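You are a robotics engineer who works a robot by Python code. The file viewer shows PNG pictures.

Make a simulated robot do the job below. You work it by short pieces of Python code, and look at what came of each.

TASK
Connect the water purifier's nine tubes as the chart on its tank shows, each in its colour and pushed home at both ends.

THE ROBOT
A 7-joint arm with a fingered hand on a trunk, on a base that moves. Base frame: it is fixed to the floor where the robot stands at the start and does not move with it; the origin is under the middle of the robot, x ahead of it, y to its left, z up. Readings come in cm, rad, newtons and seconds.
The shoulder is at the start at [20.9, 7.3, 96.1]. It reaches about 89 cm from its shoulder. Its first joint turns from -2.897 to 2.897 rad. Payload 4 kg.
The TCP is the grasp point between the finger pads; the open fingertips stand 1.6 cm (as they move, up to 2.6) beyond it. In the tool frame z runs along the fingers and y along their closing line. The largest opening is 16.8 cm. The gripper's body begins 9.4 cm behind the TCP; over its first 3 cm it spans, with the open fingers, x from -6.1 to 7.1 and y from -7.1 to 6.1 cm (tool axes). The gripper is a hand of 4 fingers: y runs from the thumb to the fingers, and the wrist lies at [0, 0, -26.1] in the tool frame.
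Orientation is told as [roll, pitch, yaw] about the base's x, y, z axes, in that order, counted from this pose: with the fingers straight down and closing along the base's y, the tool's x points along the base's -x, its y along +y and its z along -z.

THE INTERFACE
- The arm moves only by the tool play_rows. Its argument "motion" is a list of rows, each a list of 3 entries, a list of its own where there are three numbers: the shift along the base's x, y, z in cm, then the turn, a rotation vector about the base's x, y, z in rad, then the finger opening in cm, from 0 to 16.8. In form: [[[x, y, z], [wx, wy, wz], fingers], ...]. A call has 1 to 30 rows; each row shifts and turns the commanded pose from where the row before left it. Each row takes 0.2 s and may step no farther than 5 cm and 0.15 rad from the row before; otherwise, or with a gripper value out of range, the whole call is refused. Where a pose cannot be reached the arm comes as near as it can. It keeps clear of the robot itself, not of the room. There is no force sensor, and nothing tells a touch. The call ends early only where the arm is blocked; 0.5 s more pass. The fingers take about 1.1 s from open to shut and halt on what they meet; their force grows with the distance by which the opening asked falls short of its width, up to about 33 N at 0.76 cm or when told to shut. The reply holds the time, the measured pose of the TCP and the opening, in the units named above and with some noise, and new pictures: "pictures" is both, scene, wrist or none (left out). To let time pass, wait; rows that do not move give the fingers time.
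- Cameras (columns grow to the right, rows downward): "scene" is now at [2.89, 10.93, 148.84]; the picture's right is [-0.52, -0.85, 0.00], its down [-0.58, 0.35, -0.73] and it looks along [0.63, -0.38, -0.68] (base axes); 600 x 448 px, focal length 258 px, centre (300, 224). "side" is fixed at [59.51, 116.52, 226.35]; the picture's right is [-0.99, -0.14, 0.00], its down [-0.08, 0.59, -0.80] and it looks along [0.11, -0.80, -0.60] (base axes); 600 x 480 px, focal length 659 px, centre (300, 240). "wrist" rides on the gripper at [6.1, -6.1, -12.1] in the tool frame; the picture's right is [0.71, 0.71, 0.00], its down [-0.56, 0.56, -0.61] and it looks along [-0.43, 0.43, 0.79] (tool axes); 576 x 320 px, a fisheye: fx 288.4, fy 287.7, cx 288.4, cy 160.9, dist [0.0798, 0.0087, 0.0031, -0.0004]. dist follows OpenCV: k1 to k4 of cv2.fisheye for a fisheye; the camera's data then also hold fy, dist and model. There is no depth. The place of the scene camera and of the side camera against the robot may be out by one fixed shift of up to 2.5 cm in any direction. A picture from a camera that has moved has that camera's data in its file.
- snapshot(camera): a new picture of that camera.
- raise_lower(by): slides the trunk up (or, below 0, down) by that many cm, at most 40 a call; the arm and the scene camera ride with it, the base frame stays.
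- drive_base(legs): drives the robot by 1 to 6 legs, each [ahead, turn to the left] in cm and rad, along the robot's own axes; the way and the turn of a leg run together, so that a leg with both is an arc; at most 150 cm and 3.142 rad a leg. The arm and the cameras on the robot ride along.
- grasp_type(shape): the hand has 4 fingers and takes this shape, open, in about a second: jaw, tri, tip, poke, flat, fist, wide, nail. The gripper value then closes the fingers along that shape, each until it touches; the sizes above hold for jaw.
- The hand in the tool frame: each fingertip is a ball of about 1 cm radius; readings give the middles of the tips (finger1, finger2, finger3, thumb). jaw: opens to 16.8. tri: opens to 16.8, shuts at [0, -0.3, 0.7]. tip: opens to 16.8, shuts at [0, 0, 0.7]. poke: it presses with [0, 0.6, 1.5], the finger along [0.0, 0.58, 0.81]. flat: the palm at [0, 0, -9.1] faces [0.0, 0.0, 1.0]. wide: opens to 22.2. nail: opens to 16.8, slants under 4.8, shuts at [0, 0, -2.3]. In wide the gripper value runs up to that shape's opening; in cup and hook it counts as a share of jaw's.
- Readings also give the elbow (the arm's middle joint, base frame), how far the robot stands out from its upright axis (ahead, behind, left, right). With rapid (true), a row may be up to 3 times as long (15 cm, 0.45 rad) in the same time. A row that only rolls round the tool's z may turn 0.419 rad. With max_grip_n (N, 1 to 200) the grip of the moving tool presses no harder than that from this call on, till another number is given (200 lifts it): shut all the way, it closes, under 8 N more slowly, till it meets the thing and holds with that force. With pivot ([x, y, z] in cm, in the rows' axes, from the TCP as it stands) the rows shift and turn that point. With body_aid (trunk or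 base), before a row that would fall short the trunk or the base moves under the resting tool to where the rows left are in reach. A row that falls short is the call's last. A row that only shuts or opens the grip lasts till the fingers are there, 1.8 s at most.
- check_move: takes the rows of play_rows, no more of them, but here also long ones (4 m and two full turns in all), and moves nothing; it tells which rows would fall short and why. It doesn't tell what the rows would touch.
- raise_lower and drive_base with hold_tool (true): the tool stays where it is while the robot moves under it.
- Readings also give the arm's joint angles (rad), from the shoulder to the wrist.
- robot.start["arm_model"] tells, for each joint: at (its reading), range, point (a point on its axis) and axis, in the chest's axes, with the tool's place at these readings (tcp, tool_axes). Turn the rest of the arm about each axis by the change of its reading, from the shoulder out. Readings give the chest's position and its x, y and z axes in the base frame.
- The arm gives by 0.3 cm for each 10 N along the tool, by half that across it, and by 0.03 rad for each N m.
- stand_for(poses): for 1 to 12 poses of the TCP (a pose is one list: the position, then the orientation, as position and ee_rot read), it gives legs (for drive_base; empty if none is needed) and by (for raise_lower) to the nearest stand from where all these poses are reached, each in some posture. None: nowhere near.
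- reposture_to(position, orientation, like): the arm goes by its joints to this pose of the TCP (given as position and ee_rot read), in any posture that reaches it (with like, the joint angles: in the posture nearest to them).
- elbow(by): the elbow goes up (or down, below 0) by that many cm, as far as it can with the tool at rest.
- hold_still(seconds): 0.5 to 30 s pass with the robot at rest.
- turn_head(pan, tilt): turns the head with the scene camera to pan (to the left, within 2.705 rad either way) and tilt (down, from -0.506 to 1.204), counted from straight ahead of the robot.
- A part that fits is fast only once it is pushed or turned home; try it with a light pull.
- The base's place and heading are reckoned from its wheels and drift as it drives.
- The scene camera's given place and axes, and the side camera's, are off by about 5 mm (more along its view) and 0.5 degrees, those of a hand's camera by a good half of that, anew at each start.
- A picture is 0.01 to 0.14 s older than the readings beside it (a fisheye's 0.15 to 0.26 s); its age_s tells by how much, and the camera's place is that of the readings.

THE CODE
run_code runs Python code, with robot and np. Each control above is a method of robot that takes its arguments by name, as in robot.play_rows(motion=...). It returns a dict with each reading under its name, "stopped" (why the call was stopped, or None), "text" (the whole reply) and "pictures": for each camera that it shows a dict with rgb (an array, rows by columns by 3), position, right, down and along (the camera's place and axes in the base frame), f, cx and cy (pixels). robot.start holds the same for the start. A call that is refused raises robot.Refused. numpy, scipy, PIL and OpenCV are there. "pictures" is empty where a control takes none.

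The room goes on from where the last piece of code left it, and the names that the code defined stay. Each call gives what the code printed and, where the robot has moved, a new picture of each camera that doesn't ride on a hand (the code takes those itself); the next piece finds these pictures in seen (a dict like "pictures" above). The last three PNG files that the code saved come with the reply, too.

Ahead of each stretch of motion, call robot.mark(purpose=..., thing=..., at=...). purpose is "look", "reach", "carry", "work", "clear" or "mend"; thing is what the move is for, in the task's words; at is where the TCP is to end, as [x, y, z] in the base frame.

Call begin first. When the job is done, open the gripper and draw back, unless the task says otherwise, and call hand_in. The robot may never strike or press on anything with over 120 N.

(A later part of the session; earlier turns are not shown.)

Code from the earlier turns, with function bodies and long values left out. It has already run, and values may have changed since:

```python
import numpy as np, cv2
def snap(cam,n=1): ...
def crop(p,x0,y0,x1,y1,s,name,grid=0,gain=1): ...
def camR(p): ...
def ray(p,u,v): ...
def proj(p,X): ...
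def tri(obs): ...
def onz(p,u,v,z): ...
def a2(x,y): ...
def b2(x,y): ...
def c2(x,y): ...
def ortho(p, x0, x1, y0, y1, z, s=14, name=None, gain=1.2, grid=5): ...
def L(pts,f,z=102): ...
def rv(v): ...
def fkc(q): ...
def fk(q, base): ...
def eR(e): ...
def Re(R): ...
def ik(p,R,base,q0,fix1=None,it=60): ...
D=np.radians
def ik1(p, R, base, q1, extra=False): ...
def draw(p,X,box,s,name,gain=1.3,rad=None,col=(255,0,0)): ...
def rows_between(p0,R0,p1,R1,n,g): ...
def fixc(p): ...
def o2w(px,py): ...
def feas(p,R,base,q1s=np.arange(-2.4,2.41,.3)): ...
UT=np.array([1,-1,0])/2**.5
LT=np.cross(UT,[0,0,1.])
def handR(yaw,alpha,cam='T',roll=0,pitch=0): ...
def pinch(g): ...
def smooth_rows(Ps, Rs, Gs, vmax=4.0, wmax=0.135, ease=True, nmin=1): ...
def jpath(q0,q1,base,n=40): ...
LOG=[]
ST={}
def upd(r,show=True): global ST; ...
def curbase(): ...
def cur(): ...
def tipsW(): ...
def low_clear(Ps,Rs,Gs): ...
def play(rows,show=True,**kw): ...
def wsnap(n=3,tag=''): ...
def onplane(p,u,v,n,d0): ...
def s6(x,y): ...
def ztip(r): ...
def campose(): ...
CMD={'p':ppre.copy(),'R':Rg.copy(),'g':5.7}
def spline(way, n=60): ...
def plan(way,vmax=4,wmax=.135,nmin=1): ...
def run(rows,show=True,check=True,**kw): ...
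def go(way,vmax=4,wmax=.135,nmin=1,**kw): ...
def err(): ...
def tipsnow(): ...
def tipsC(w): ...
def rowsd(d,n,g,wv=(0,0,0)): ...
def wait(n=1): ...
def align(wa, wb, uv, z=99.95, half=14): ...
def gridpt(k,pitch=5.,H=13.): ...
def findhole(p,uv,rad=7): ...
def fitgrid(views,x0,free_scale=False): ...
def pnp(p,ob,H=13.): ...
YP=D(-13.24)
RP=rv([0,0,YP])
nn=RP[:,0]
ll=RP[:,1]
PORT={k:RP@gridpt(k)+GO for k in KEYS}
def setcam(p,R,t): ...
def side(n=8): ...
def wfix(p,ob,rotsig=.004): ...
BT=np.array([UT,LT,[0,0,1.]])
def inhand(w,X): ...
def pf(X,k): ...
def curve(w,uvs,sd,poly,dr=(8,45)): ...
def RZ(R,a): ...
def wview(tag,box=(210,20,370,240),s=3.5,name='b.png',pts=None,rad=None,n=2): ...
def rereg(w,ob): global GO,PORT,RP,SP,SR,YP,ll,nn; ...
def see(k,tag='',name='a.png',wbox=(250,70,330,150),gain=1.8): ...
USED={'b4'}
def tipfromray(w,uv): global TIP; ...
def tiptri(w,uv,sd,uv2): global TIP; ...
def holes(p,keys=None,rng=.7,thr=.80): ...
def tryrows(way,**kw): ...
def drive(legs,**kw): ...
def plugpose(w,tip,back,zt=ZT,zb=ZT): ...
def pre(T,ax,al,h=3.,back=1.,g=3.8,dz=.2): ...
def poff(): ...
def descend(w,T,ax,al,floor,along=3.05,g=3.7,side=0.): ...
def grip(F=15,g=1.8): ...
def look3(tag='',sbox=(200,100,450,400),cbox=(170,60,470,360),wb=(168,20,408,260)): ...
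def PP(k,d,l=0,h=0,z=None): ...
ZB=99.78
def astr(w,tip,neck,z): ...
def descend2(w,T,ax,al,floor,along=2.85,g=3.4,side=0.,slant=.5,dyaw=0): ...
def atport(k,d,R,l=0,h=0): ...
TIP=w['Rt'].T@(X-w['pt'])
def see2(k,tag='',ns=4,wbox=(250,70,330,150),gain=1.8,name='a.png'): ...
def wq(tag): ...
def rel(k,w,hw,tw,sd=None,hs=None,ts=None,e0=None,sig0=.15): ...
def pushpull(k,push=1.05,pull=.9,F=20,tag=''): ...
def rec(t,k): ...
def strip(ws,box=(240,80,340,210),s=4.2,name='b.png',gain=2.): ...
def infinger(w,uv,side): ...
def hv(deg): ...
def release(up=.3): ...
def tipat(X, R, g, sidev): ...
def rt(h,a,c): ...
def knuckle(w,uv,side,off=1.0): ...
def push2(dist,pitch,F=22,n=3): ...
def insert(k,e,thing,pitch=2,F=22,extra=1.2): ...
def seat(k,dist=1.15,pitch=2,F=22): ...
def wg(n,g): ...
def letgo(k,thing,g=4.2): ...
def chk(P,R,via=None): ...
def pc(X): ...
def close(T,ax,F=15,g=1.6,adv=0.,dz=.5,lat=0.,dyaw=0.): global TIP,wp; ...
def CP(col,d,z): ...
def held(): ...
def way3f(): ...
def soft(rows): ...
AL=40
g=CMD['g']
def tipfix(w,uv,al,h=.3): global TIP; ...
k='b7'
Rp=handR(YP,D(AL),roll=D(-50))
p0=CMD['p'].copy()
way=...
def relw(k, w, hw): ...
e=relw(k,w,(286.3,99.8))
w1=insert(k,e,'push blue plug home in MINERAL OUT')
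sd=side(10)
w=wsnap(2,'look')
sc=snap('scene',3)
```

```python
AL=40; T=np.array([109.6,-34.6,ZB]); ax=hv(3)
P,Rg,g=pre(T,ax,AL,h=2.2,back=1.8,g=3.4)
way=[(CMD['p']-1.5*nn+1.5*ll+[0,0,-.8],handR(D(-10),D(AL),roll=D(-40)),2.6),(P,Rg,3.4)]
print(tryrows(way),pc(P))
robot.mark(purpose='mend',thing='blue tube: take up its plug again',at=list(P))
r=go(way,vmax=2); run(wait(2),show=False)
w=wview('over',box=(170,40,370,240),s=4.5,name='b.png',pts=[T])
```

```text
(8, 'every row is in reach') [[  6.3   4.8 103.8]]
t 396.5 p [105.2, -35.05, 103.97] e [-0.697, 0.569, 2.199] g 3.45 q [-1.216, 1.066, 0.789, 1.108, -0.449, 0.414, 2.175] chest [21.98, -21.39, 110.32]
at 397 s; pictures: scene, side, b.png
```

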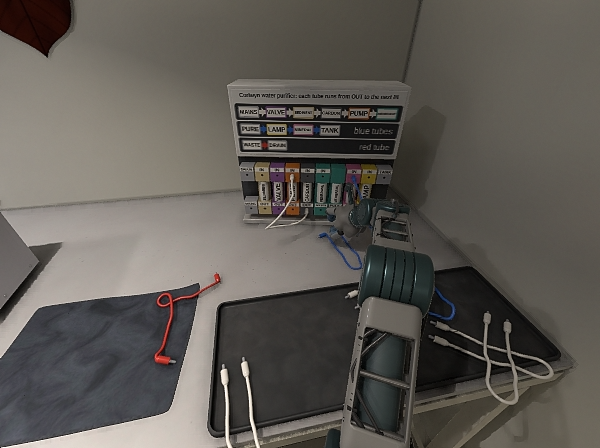

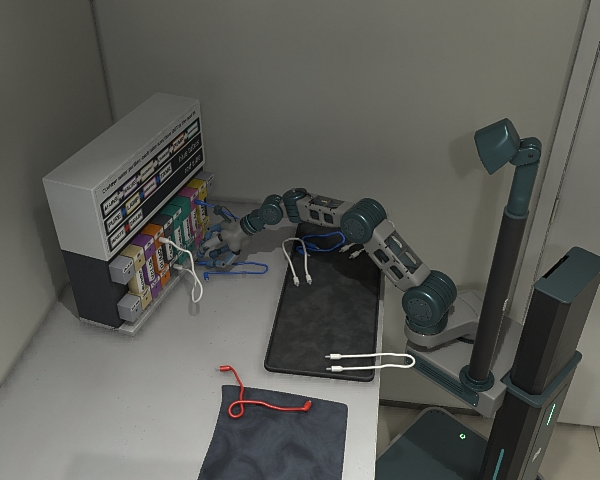

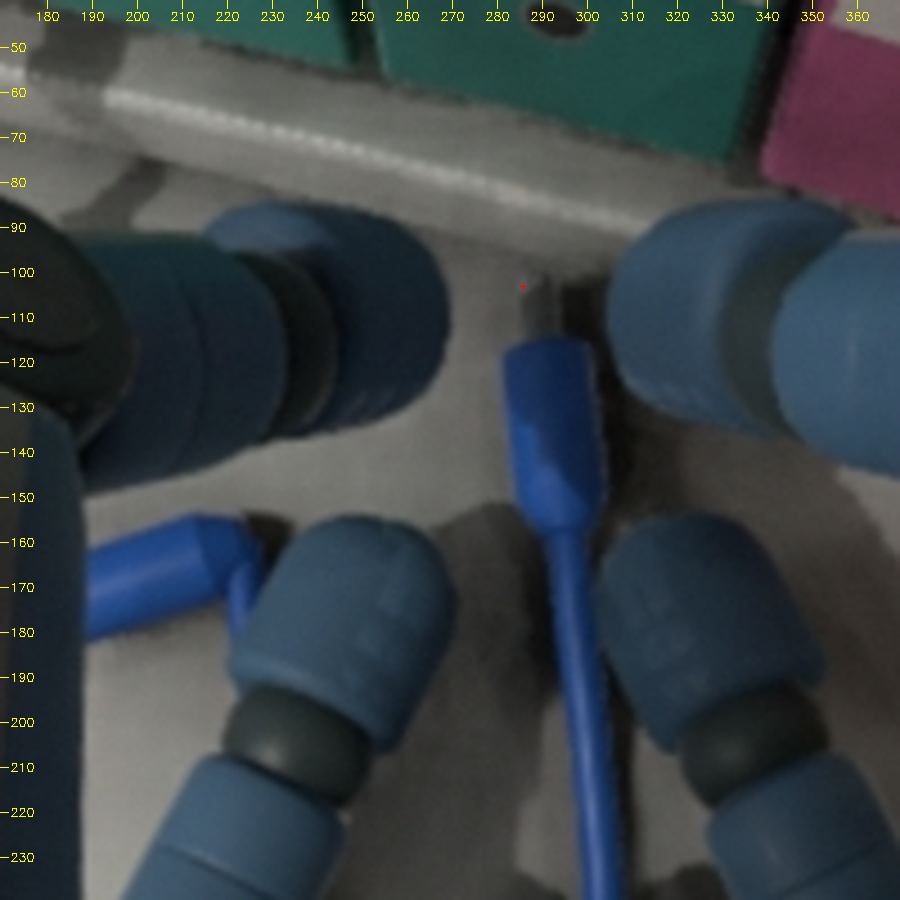

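```python
T,ax=plugpose(w,(290,103),(295.5,158),ZB,ZB)
r=descend2(w,T,ax,AL,99.05,along=3.1,g=3.35,slant=.6,dyaw=-1.5)
run(wait(1),show=False)
w=wview('astride',box=(170,60,370,240),s=4.5,name='b.png'); print(tipsC(w),np.array(ST['fingertips'])@BT.T)
```

```text
tip [109.63 -34.88  99.78] len 3.91 heading 8.5
[[108.91 -36.81 102.85]
 [106.54 -37.09 100.02]
 [106.23 -33.51 100.15]
 [108.48 -33.2  102.85]] [[ 1.85 -1.81  0.58]
 [-1.85 -1.8   0.57]
 [-1.67  1.8   0.58]
 [ 1.86  1.82  0.58]]
at 399 s; pictures: scene, side, b.png
```

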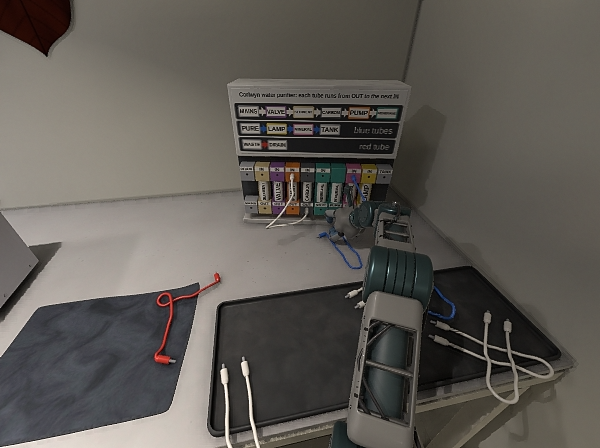

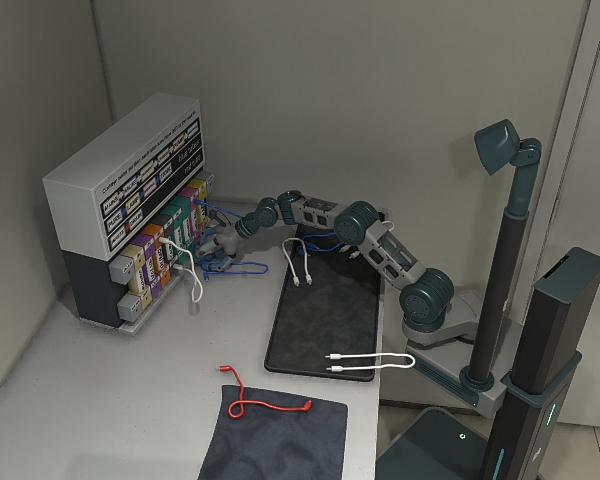

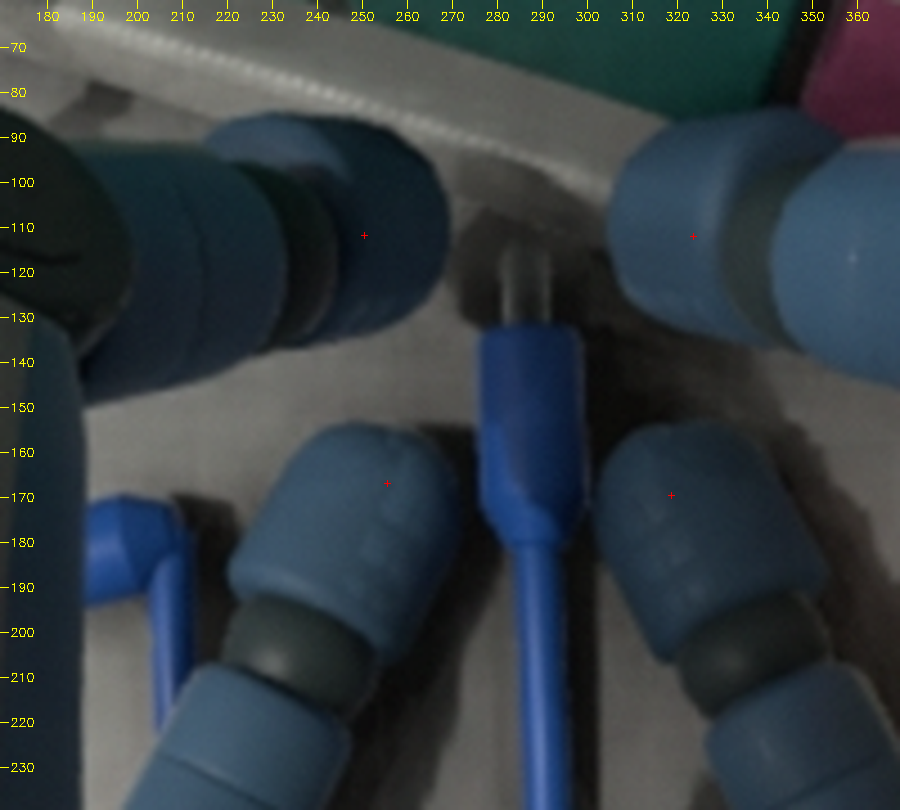

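```python
T,ax=astr(w,(286.5,117.5),(288.5,181),ZB)
AXH=close(T,ax,F=17,g=1.5,adv=.1,dz=.48,lat=-.06,dyaw=1.5)
f=np.array(ST['fingertips'])@BT.T; ok=np.hypot(*f[0,:2])<1.25; g=CMD['g']; p0=CMD['p'].copy()
tipfix(wp,(287,114),AL)
k='b7'; Rp=handR(YP,D(AL),roll=D(-28))
if ok:
    robot.mark(purpose='carry',thing='blue tube into MINERAL OUT',at=list(atport(k,-1,Rp)))
    way=[(p0-.8*nn+[0,0,2.2],handR(D(3),D(AL),roll=D(-5)),g),(atport(k,1.7,Rp,l=1.2,h=-.5),handR(D(-11),D(AL),roll=D(-26)),g),(atport(k,.85,Rp),Rp,g)]
    r=run(plan(way,1.8,.11)+wait(1),show=False); held()
w,sd=see2(k,'near '+k,wbox=(240,80,340,190),ns=2)
```

```text
tip [109.54 -34.86  99.78] len 3.87 heading 8.7
along 3.18 lat -0.05 h 0.3
along 2.95 h 0.31 g 2.96 [[0.52, -0.49, -0.16], [-1.3, -1.2, 0.43], [-1.36, 1.34, 0.31], [0.87, 0.94, 0.12]] TIP [0.34 0.09 2.82] [285.82 116.49]
TIP [0.44 0.02 2.94]
t 402.1 d 2.36 g 2.56
near b7 ['b5', 'b6', 'b7'] res 0.11 tip [-0.85  0.17  0.17] off cmd [-0.    0.18  0.16] chest [ 0.1  -0.14  0.04] g 2.56 [[0.47, -0.48, -0.04], [-1.3, -1.2, 0.43], [-1.14, 1.15, 0.4], [0.93, 0.86, 0.19]]
at 403 s; pictures: scene, side, a.png
```

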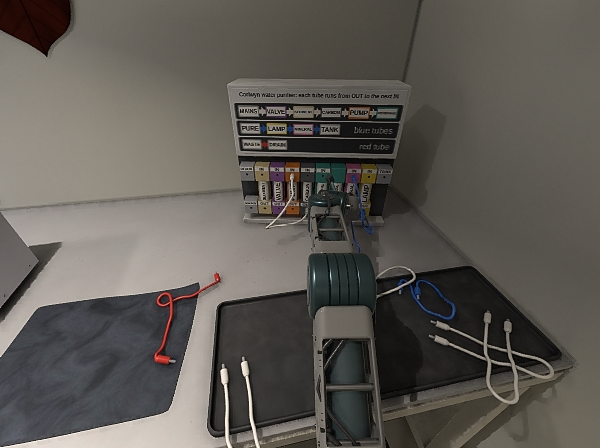

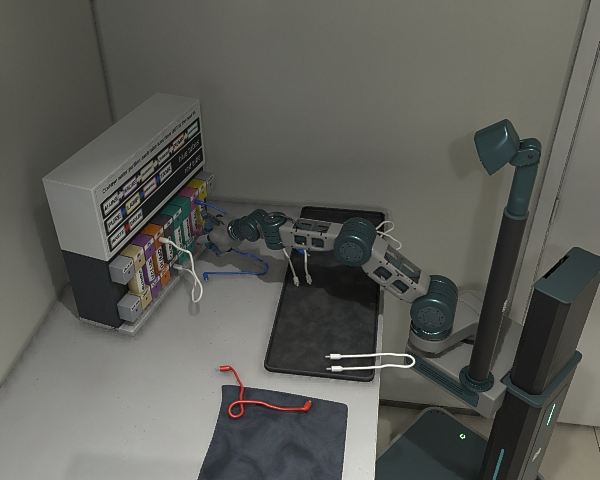

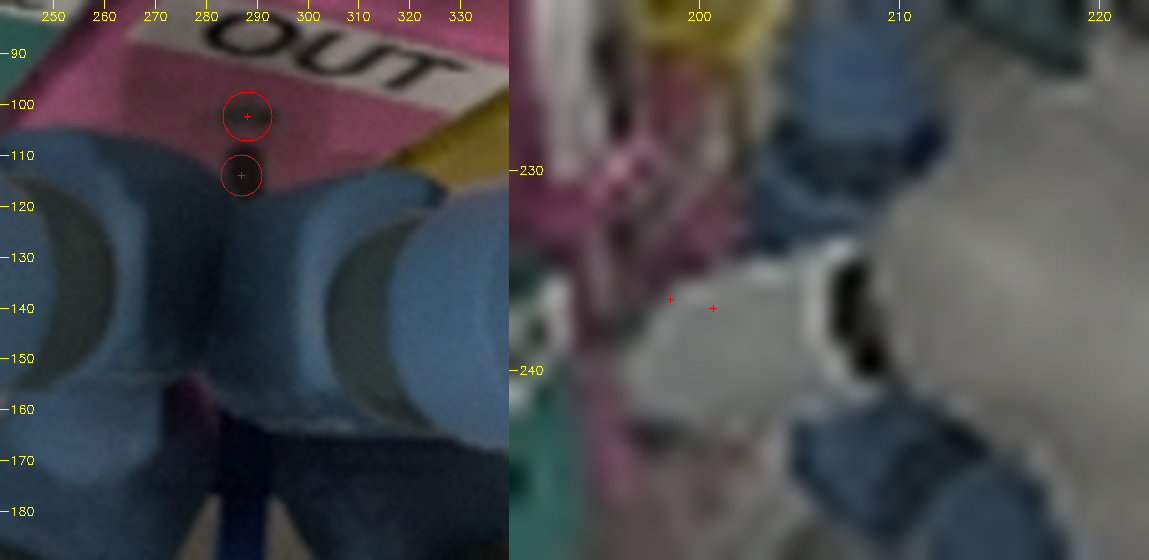

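```python
tipfix(w,(287.3,112),AL,h=.5)
e=relw(k,w,(288,102.3)); g=CMD['g']
robot.mark(purpose='work',thing='push blue plug home in MINERAL OUT',at=list(CMD['p']+nn*(1.1-e[0])))
m=CMD['R']@TIP; wv=nn*D(14); d1=RP@np.array([.15,-e[1],-e[2]])+m-rv(wv)@m
run(rowsd(d1,2,g,wv)+wait(1),show=False,check=False); held()
w=wq('unrolled'); ob=holes(w,['b5','b6','b7']); print(ob)
draw(w,[w['pt']+w['Rt']@TIP,PORT[k]],(240,80,340,190),6,'a.png',2.2,rad=[.25,.31])
```

```text
TIP [0.45 0.   3.18]
e [-0.67  0.08  0.05]
t 403.9 d 2.14 g 2.06
{'b5': array([117.29,  91.33]), 'b7': array([288.39, 103.95])}
at 404 s; pictures: scene, side, a.png
```

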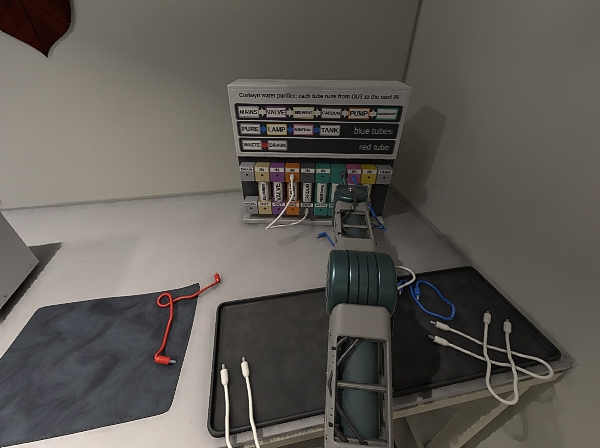

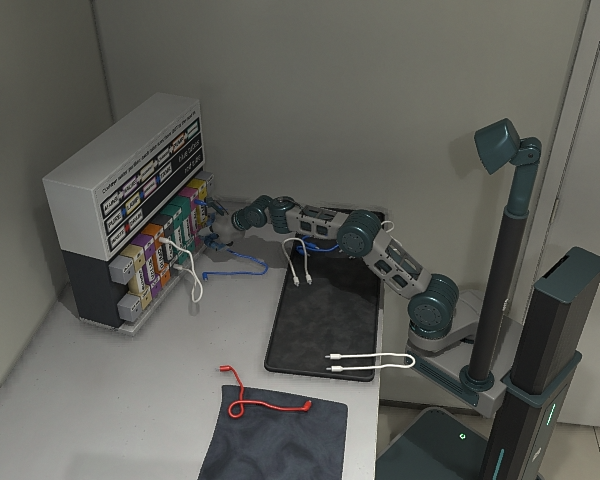

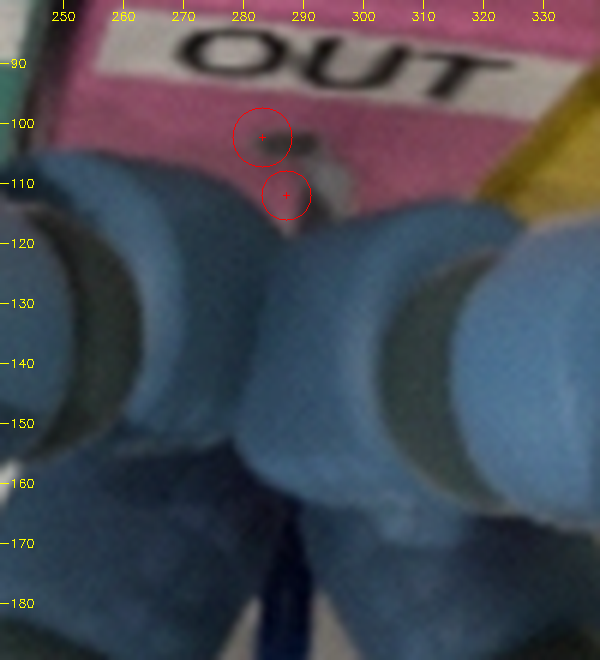

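```python
w=wq('now'); sd=side(2)
draw(w,[PORT[k]],(240,80,340,210),5,'a.png',2.2); crop(sd,185,215,245,290,10,'b.png',10,1.5)
```

```text
at 404 s; pictures: a.png, b.png
```

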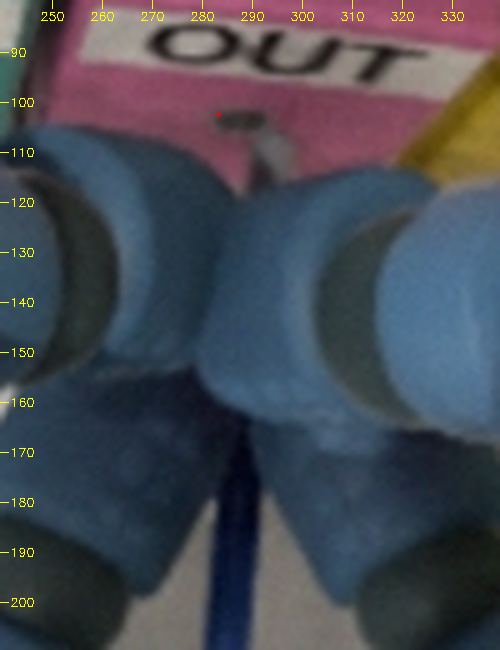

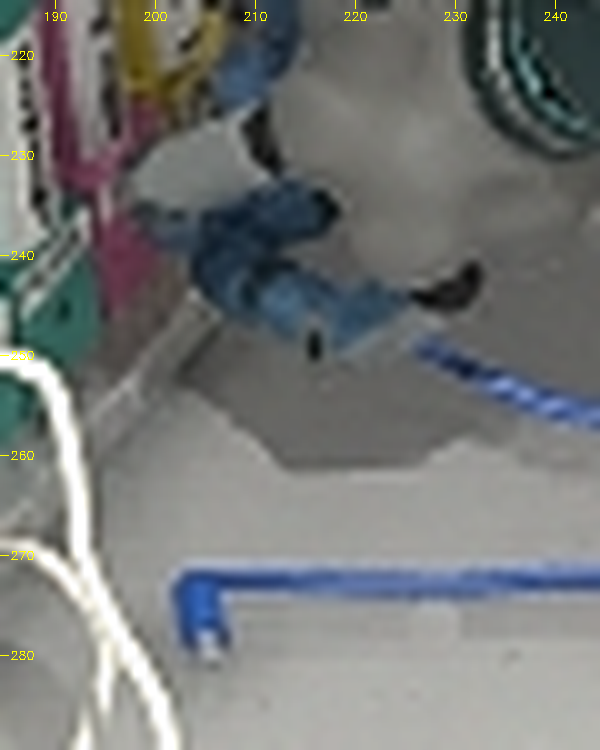

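```python
Lh=CMD['R']@LT; g=CMD['g']
run(rowsd(Lh*.34-nn*.04,1,g)+wait(1),show=False,check=False); held(); w1=wq('left')
strip([w,w1],box=(240,80,340,210),s=4.5,gain=2.2)
```

```text
t 404.7 d 2.14 g 2.05
at 405 s; pictures: scene, side, b.png
```

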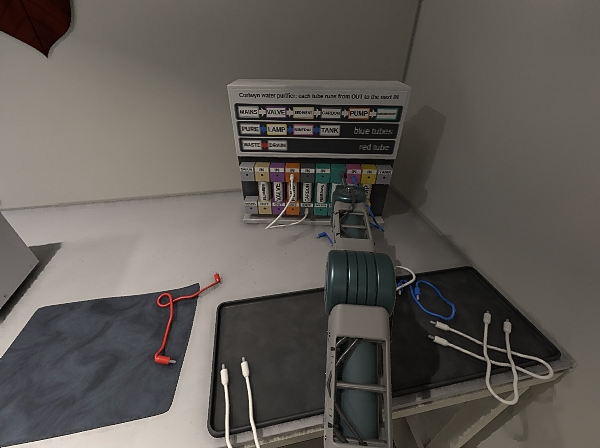

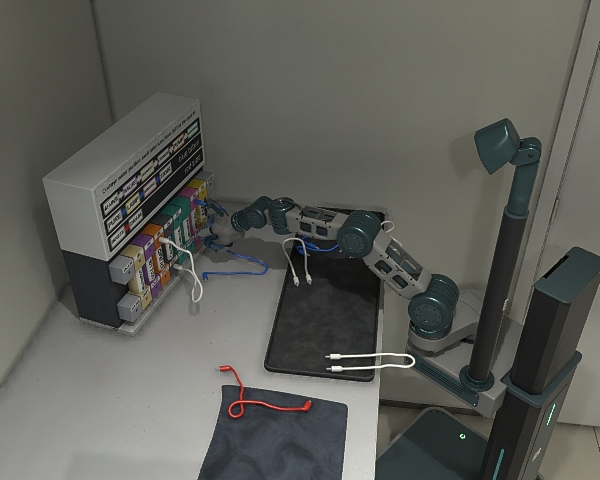

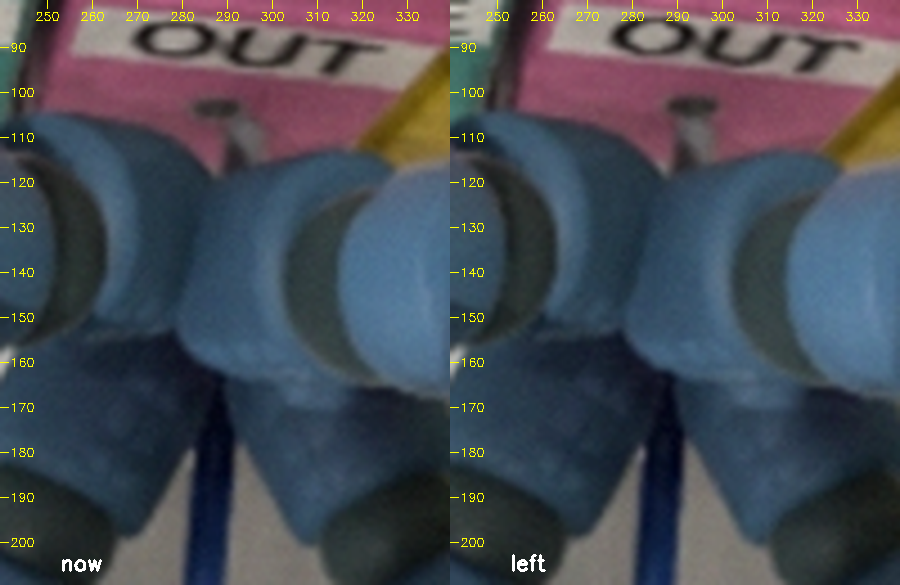

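```python
run(rowsd(nn*.8+[0,0,.08],2,g)+wait(1),show=False,check=False); held(); w2=rec('in',k)
strip([w1,w2],box=(240,80,340,210),s=4.5,gain=2.2)
```

```text
t 405.7 d 2.14 g 2.05
in tip [-0.    0.16 -0.29] off [-0.24 -0.01 -0.1 ] chest [-0.09 -0.03  0.12] g 2.05 [[0.4, -0.44, 0.04], [-1.12, -1.16, 0.53], [-1.05, 0.98, 0.42], [0.93, 0.86, 0.19]]
at 406 s; pictures: scene, side, b.png
```

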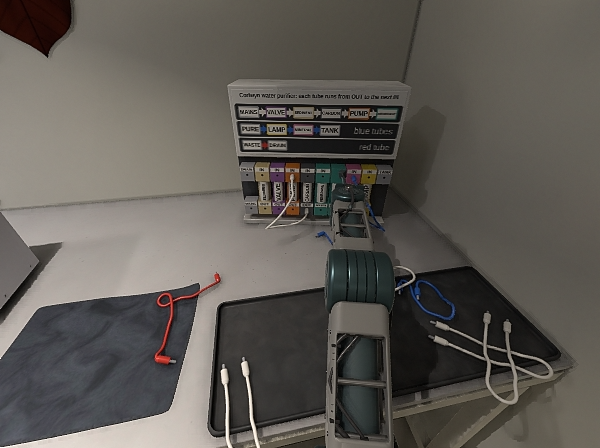

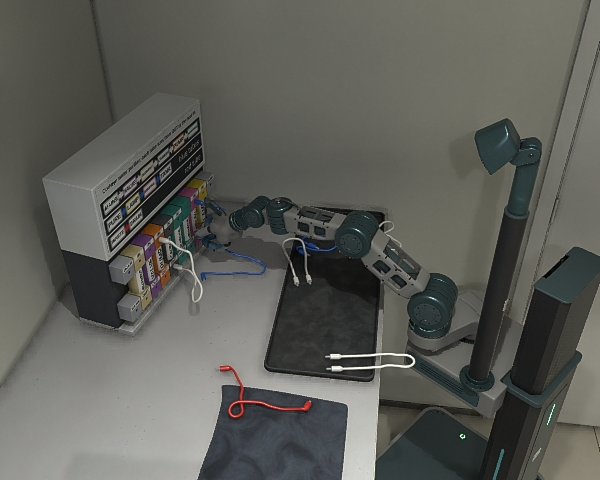

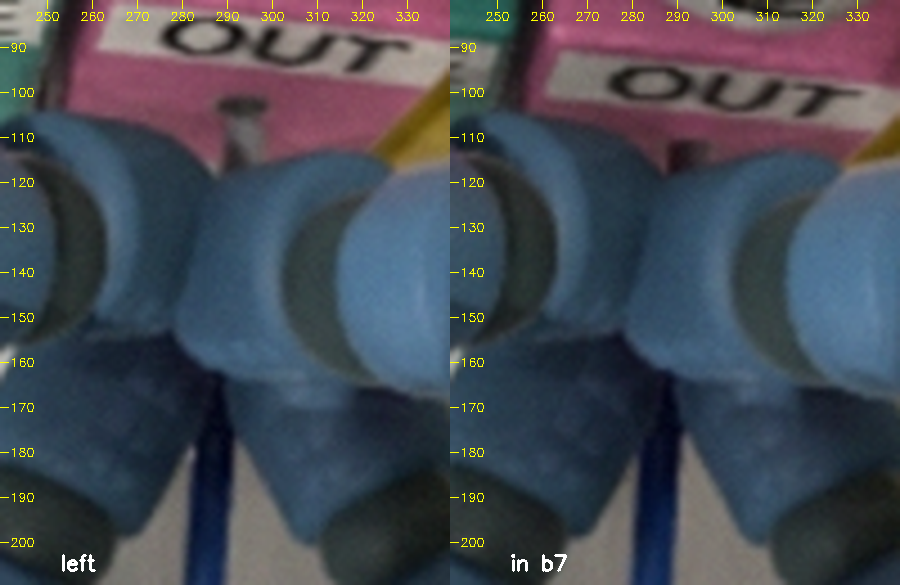

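```python
run(rowsd(nn*1.15-Lh*.25+[0,0,.1],3,g)+wait(1),show=False,check=False); held(); w3=rec('push',k)
strip([w2,w3],box=(240,80,340,210),s=4.5,gain=2.2)
```

```text
t 406.9 d 2.14 g 2.05
push tip [ 1.08 -0.14 -0.05] off [-0.31 -0.06 -0.03] chest [-0.14 -0.11  0.35] g 2.05 [[0.4, -0.44, 0.04], [-1.12, -1.16, 0.53], [-1.05, 0.98, 0.42], [0.93, 0.86, 0.19]]
at 407 s; pictures: scene, side, b.png
```

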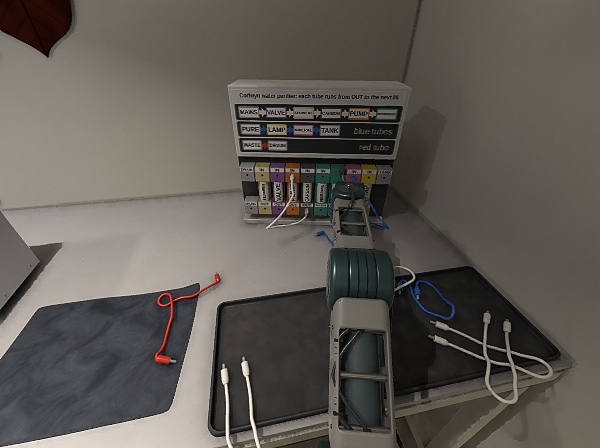

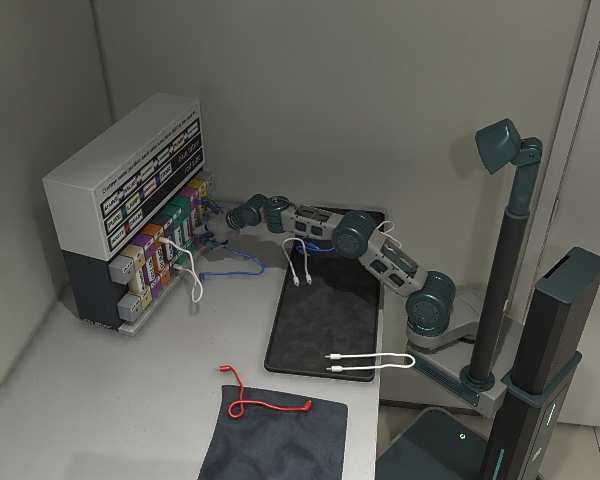

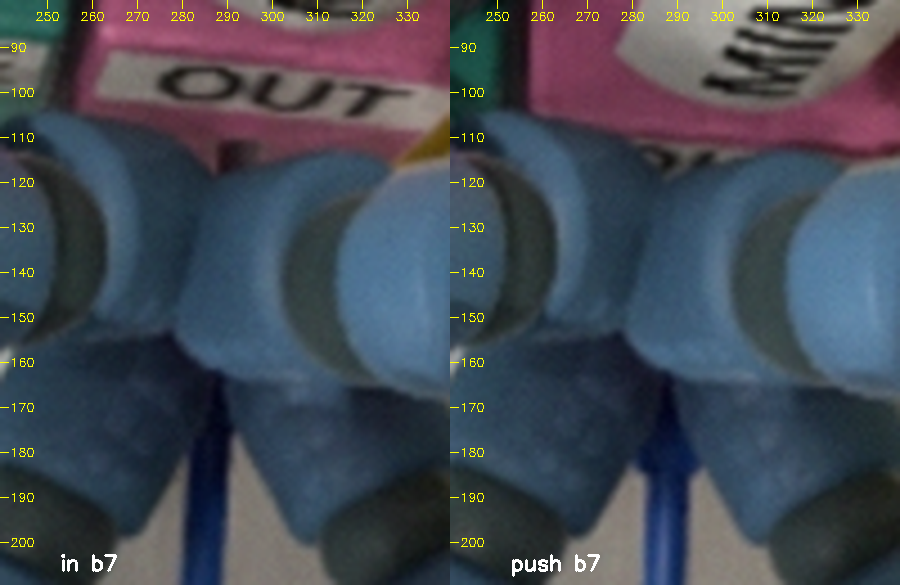

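```python
uph=CMD['R']@(np.cos(D(AL))*UT-np.sin(D(AL))*np.array([0,0,1.])); print(uph)
run(rowsd(-nn*.45-uph*.2,1,3.3)+rowsd(-nn*.35-uph*.25,1,3.3)+rowsd([0,0,0],1,1.5)+wg(1,1.5),show=False,check=False,max_grip_n=20); held(); w4=rec('regrip',k)
strip([w3,w4],box=(240,80,340,210),s=4.5,gain=2.2)
```

```text
[0.06 0.24 0.97]
t 408.9 d 2.47 g 2.22
regrip tip [ 0.45 -0.18 -0.49] off [-0.14 -0.   -0.04] chest [0.02 0.   0.2 ] g 2.22 [[0.57, -0.65, 0.0], [-1.34, -1.27, 0.63], [-1.27, 1.2, 0.61], [0.83, 0.79, 0.16]]
at 409 s; pictures: scene, side, b.png
```

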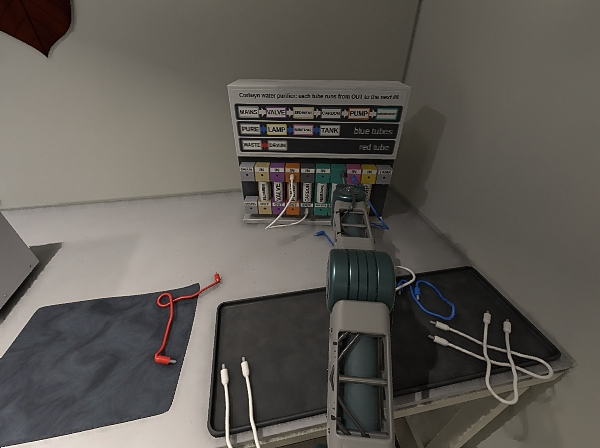

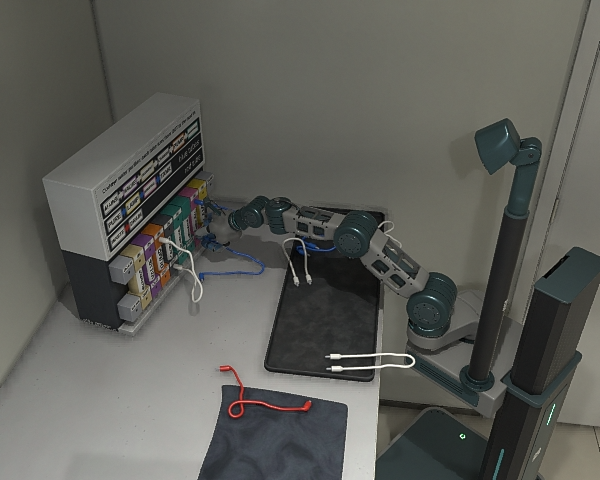

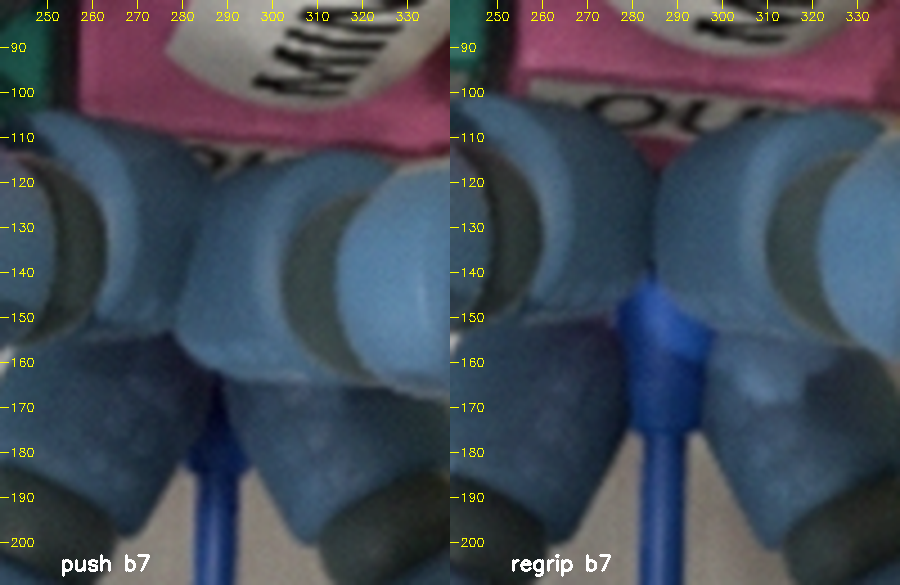

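```python
def push2(dist,pitch,F=22,n=3):
    f=np.array(ST['fingertips']); m=CMD['R']@((f[1]+f[2])/2); g=CMD['g']; wv=-(CMD['R']@LT)*D(pitch); d=nn*dist+m-rv(wv)@m
    run(rowsd(d,n,g,wv)+wait(1),show=False,check=False,max_grip_n=F)
w2,w3=seat(k,1.15,3,20)
strip([w2,w3],box=(240,80,340,210),s=4.5,gain=2.2)
```

```text
push tip [ 1.22 -0.33 -0.25] off [-0.51 -0.18  0.08] chest [-0.01 -0.09  0.22] g 2.22 [[0.54, -0.49, -0.03], [-1.34, -1.27, 0.63], [-1.24, 1.2, 0.66], [0.83, 0.79, 0.16]]
pull tip [ 1.09 -0.23 -0.35] off [ 0.15 -0.09 -0.05] chest [ 0.11 -0.04  0.27] g 2.22 [[0.54, -0.49, -0.03], [-1.34, -1.27, 0.63], [-1.24, 1.2, 0.66], [0.83, 0.79, 0.16]]
at 413 s; pictures: scene, side, b.png
```

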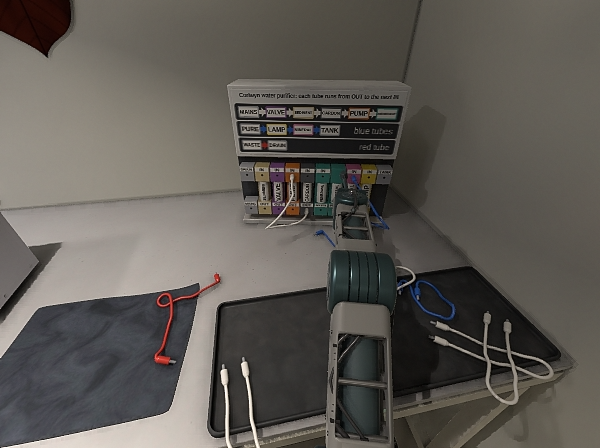

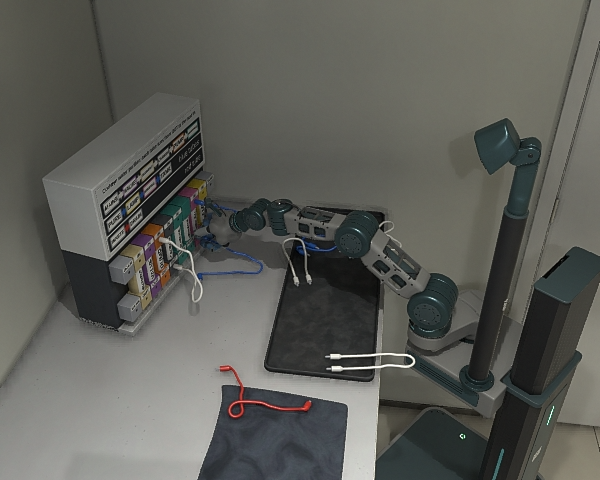

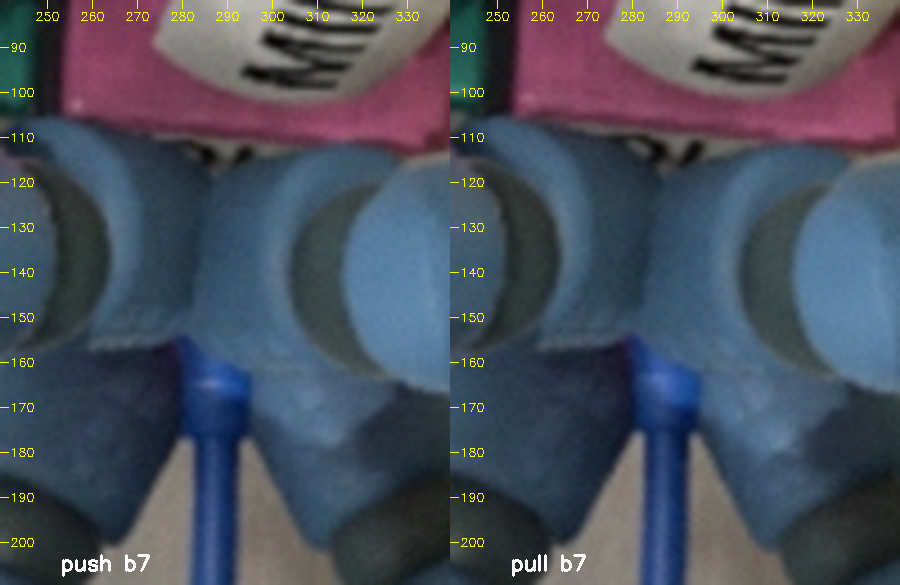

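```python
w4=letgo(k,'blue plug in MINERAL OUT')
strip([w4],box=(170,60,400,260),s=4,gain=1.8)
sd=side(8); ortho(sd,84,116,-44,-16,ZB,28,'a.png',grid=2)
```

```text
open tip [-0.51 -0.37  0.05] off [-0.25 -0.23 -0.05] chest [ 0.08 -0.06  0.27] g 4.49 [[2.35, -2.35, 0.72], [-2.21, -2.17, 0.63], [-2.26, 2.11, 0.7], [2.55, 2.59, 0.78]]
at 415 s; pictures: scene, side, b.png, a.png
```

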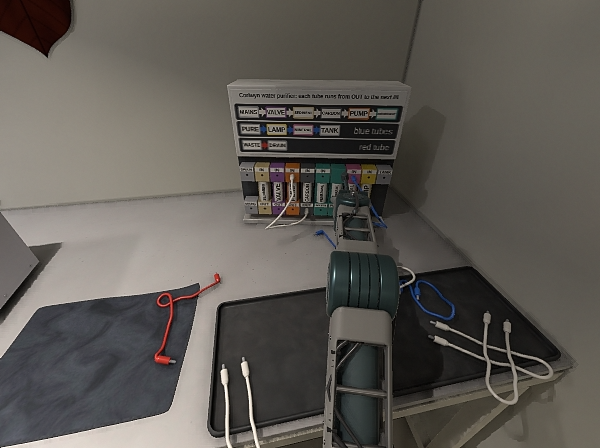

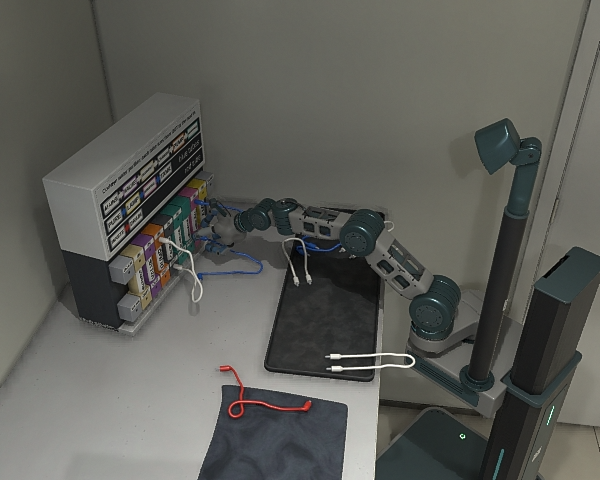

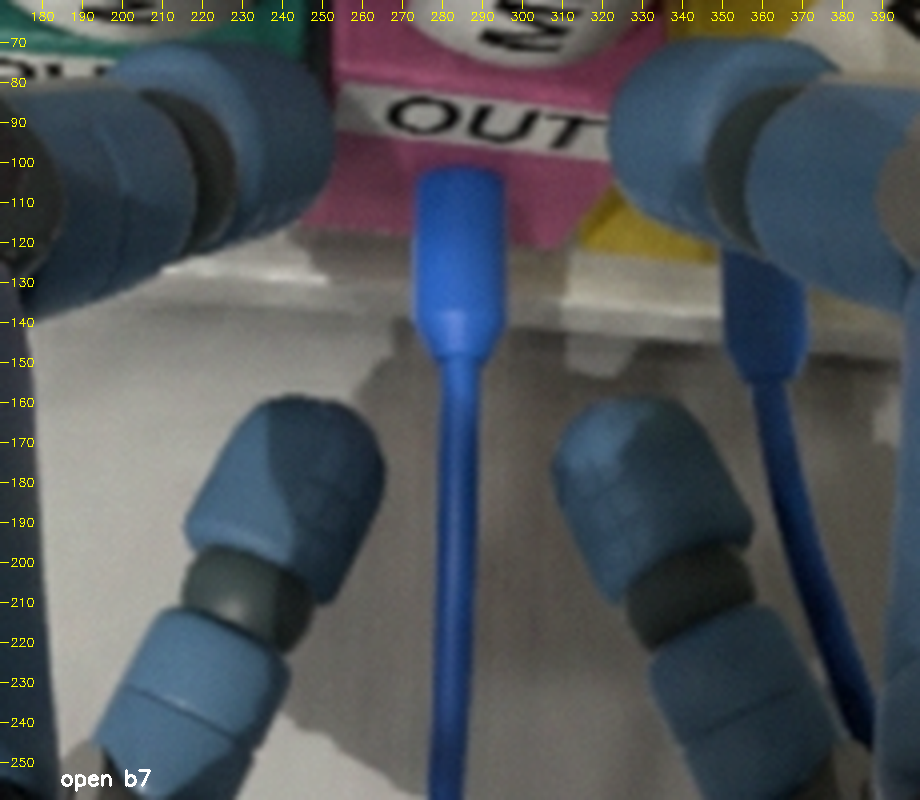

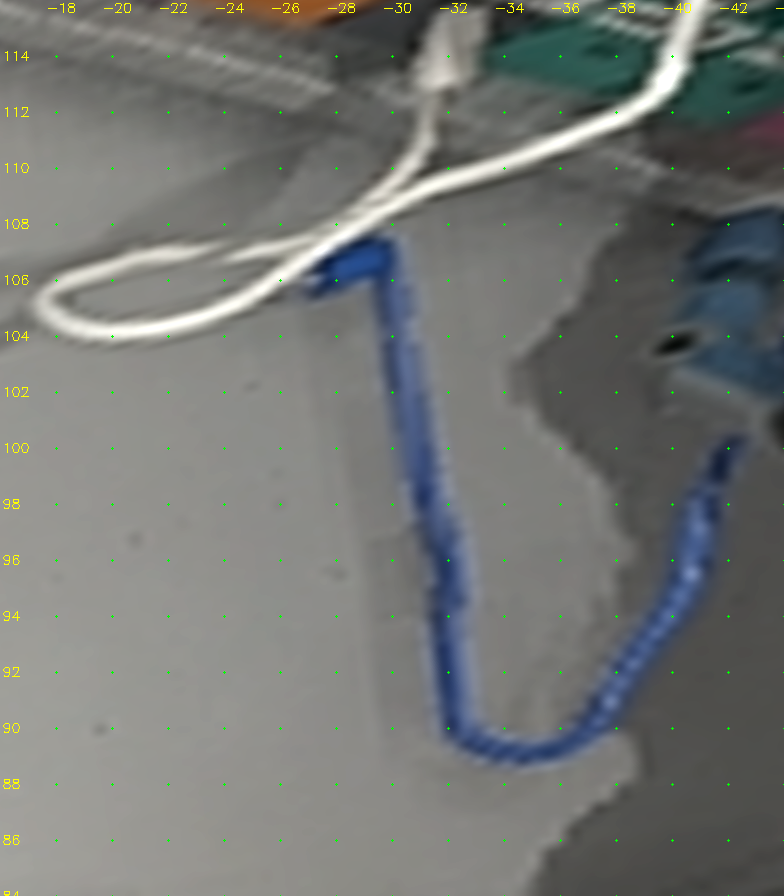

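```python
USED.add('b7')
N=np.array([107.1,-29.9,ZB]); Rn=handR(D(-8),D(35)); zt=100.22
def lt(h,a,c): X=N+a*hv(h)+c*hv(h+90); X[2]=zt; return X
B=tipat(lt(112,2.4,2.25),Rn,4.5,1)
robot.mark(purpose='reach',thing='second plug of the blue tube',at=list(B))
p0=CMD['p'].copy()
way=[(p0-1.0*nn+.8*ll+[0,0,1.5],handR(D(-12),D(36),roll=D(-14)),4.3),(B+[0,-1.5,6],handR(D(-9),D(35),roll=D(-5)),4.4),(B+[0,0,2.2],Rn,4.5)]
print(tryrows(way,vmax=3))
r=go(way,vmax=2.4); run(wait(1),show=False)
w=wview('beside',box=(170,60,400,260),s=4,name='b.png',pts=[N,lt(112,2.4,2.25)]); print(tipsC(w))
```

```text
(5, 'every row is in reach')
t 416.9 p [104.49, -30.98, 104.59] e [-0.793, 0.619, 1.953] g 4.41 q [-1.496, 1.211, 0.74, 1.223, -0.185, 0.225, 2.272] chest [22.1, -21.51, 110.14]  
[[106.14 -33.5  105.89]
 [103.56 -33.21 102.27]
 [104.19 -28.71 102.27]
 [106.79 -29.01 106.02]]
at 417 s; pictures: scene, side, b.png
```

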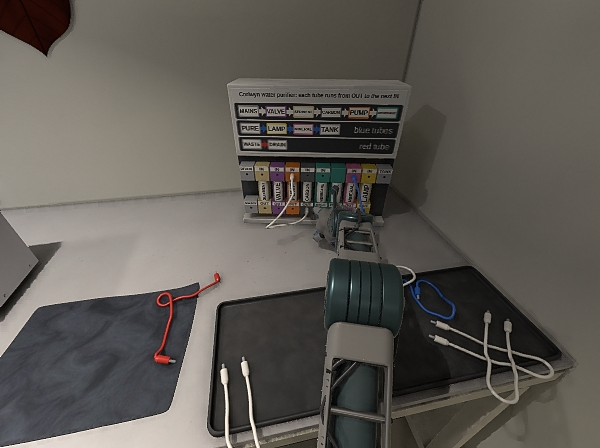

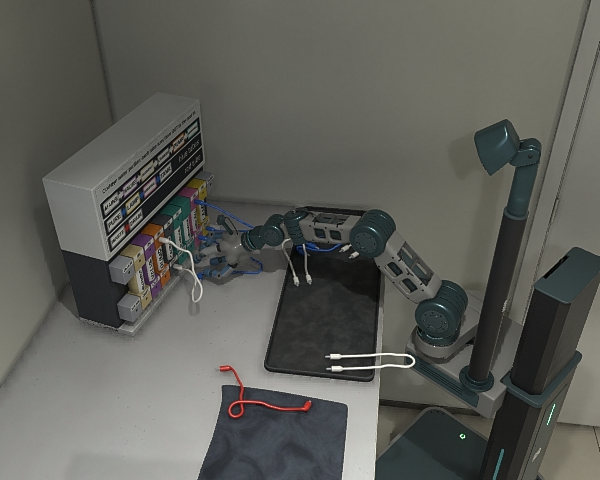

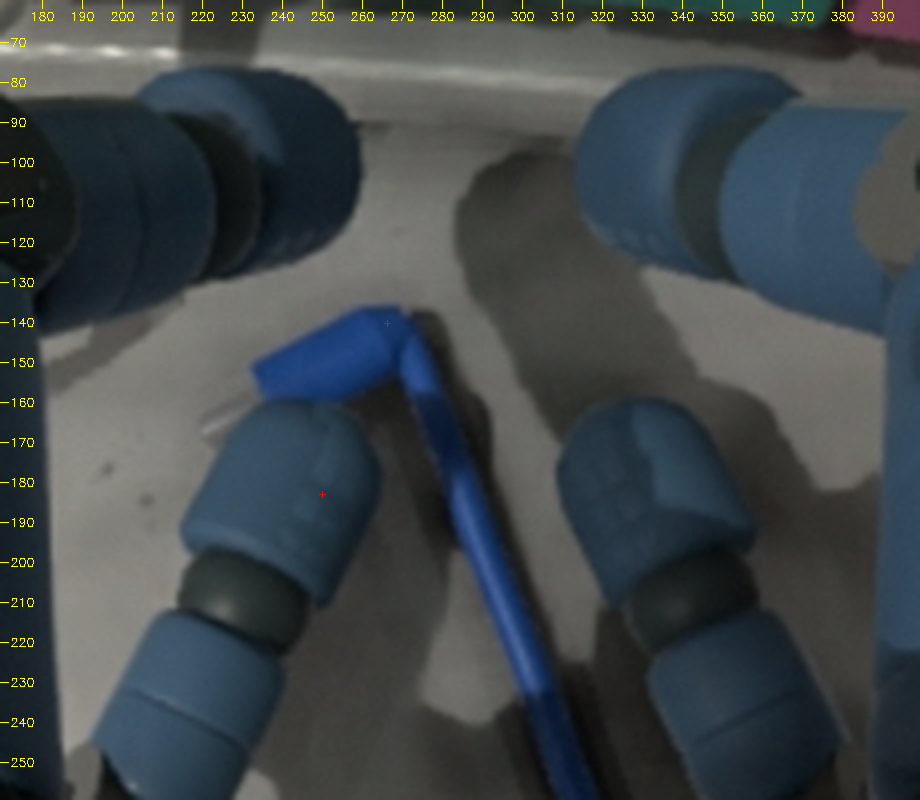

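```python
T2,ax2=plugpose(w,(223,165),(270,141.5),ZB,ZB); N=onz(w,270,141.5,ZB); h0=np.degrees(np.arctan2(ax2[1],ax2[0])); print(N,pc(N))
off=w['pt']-CMD['p']; off[2]=0; off*=.6
S=[(h0,2.4,2.15,4.5),(88,2.55,1.55,4.5),(58,2.45,1.55,4.3),(30,2.2,1.55,3.8)]
way=[(tipat(lt(h,a,c),Rn,g_,1)-off,Rn,g_) for h,a,c,g_ in S]
robot.mark(purpose='work',thing='turn the second blue plug toward the purifier',at=list(way[-1][0]))
r=go([(way[0][0]+[0,0,.6],Rn,4.5)]+way,vmax=.9,show=False); run(wait(1),show=False)
w=wview('swept',box=(170,60,400,260),s=4,name='b.png',pts=[N]); print(tipsC(w))
```

```text
tip [105.73 -26.73  99.78] len 3.62 heading 110.3
[106.99 -30.13  99.78] [[ 5.3  4.2 99.8]]
[[109.81 -31.96 103.43]
 [107.36 -31.64 100.24]
 [108.05 -27.7  100.24]
 [110.31 -27.9  103.44]]
at 420 s; pictures: scene, side, b.png
```

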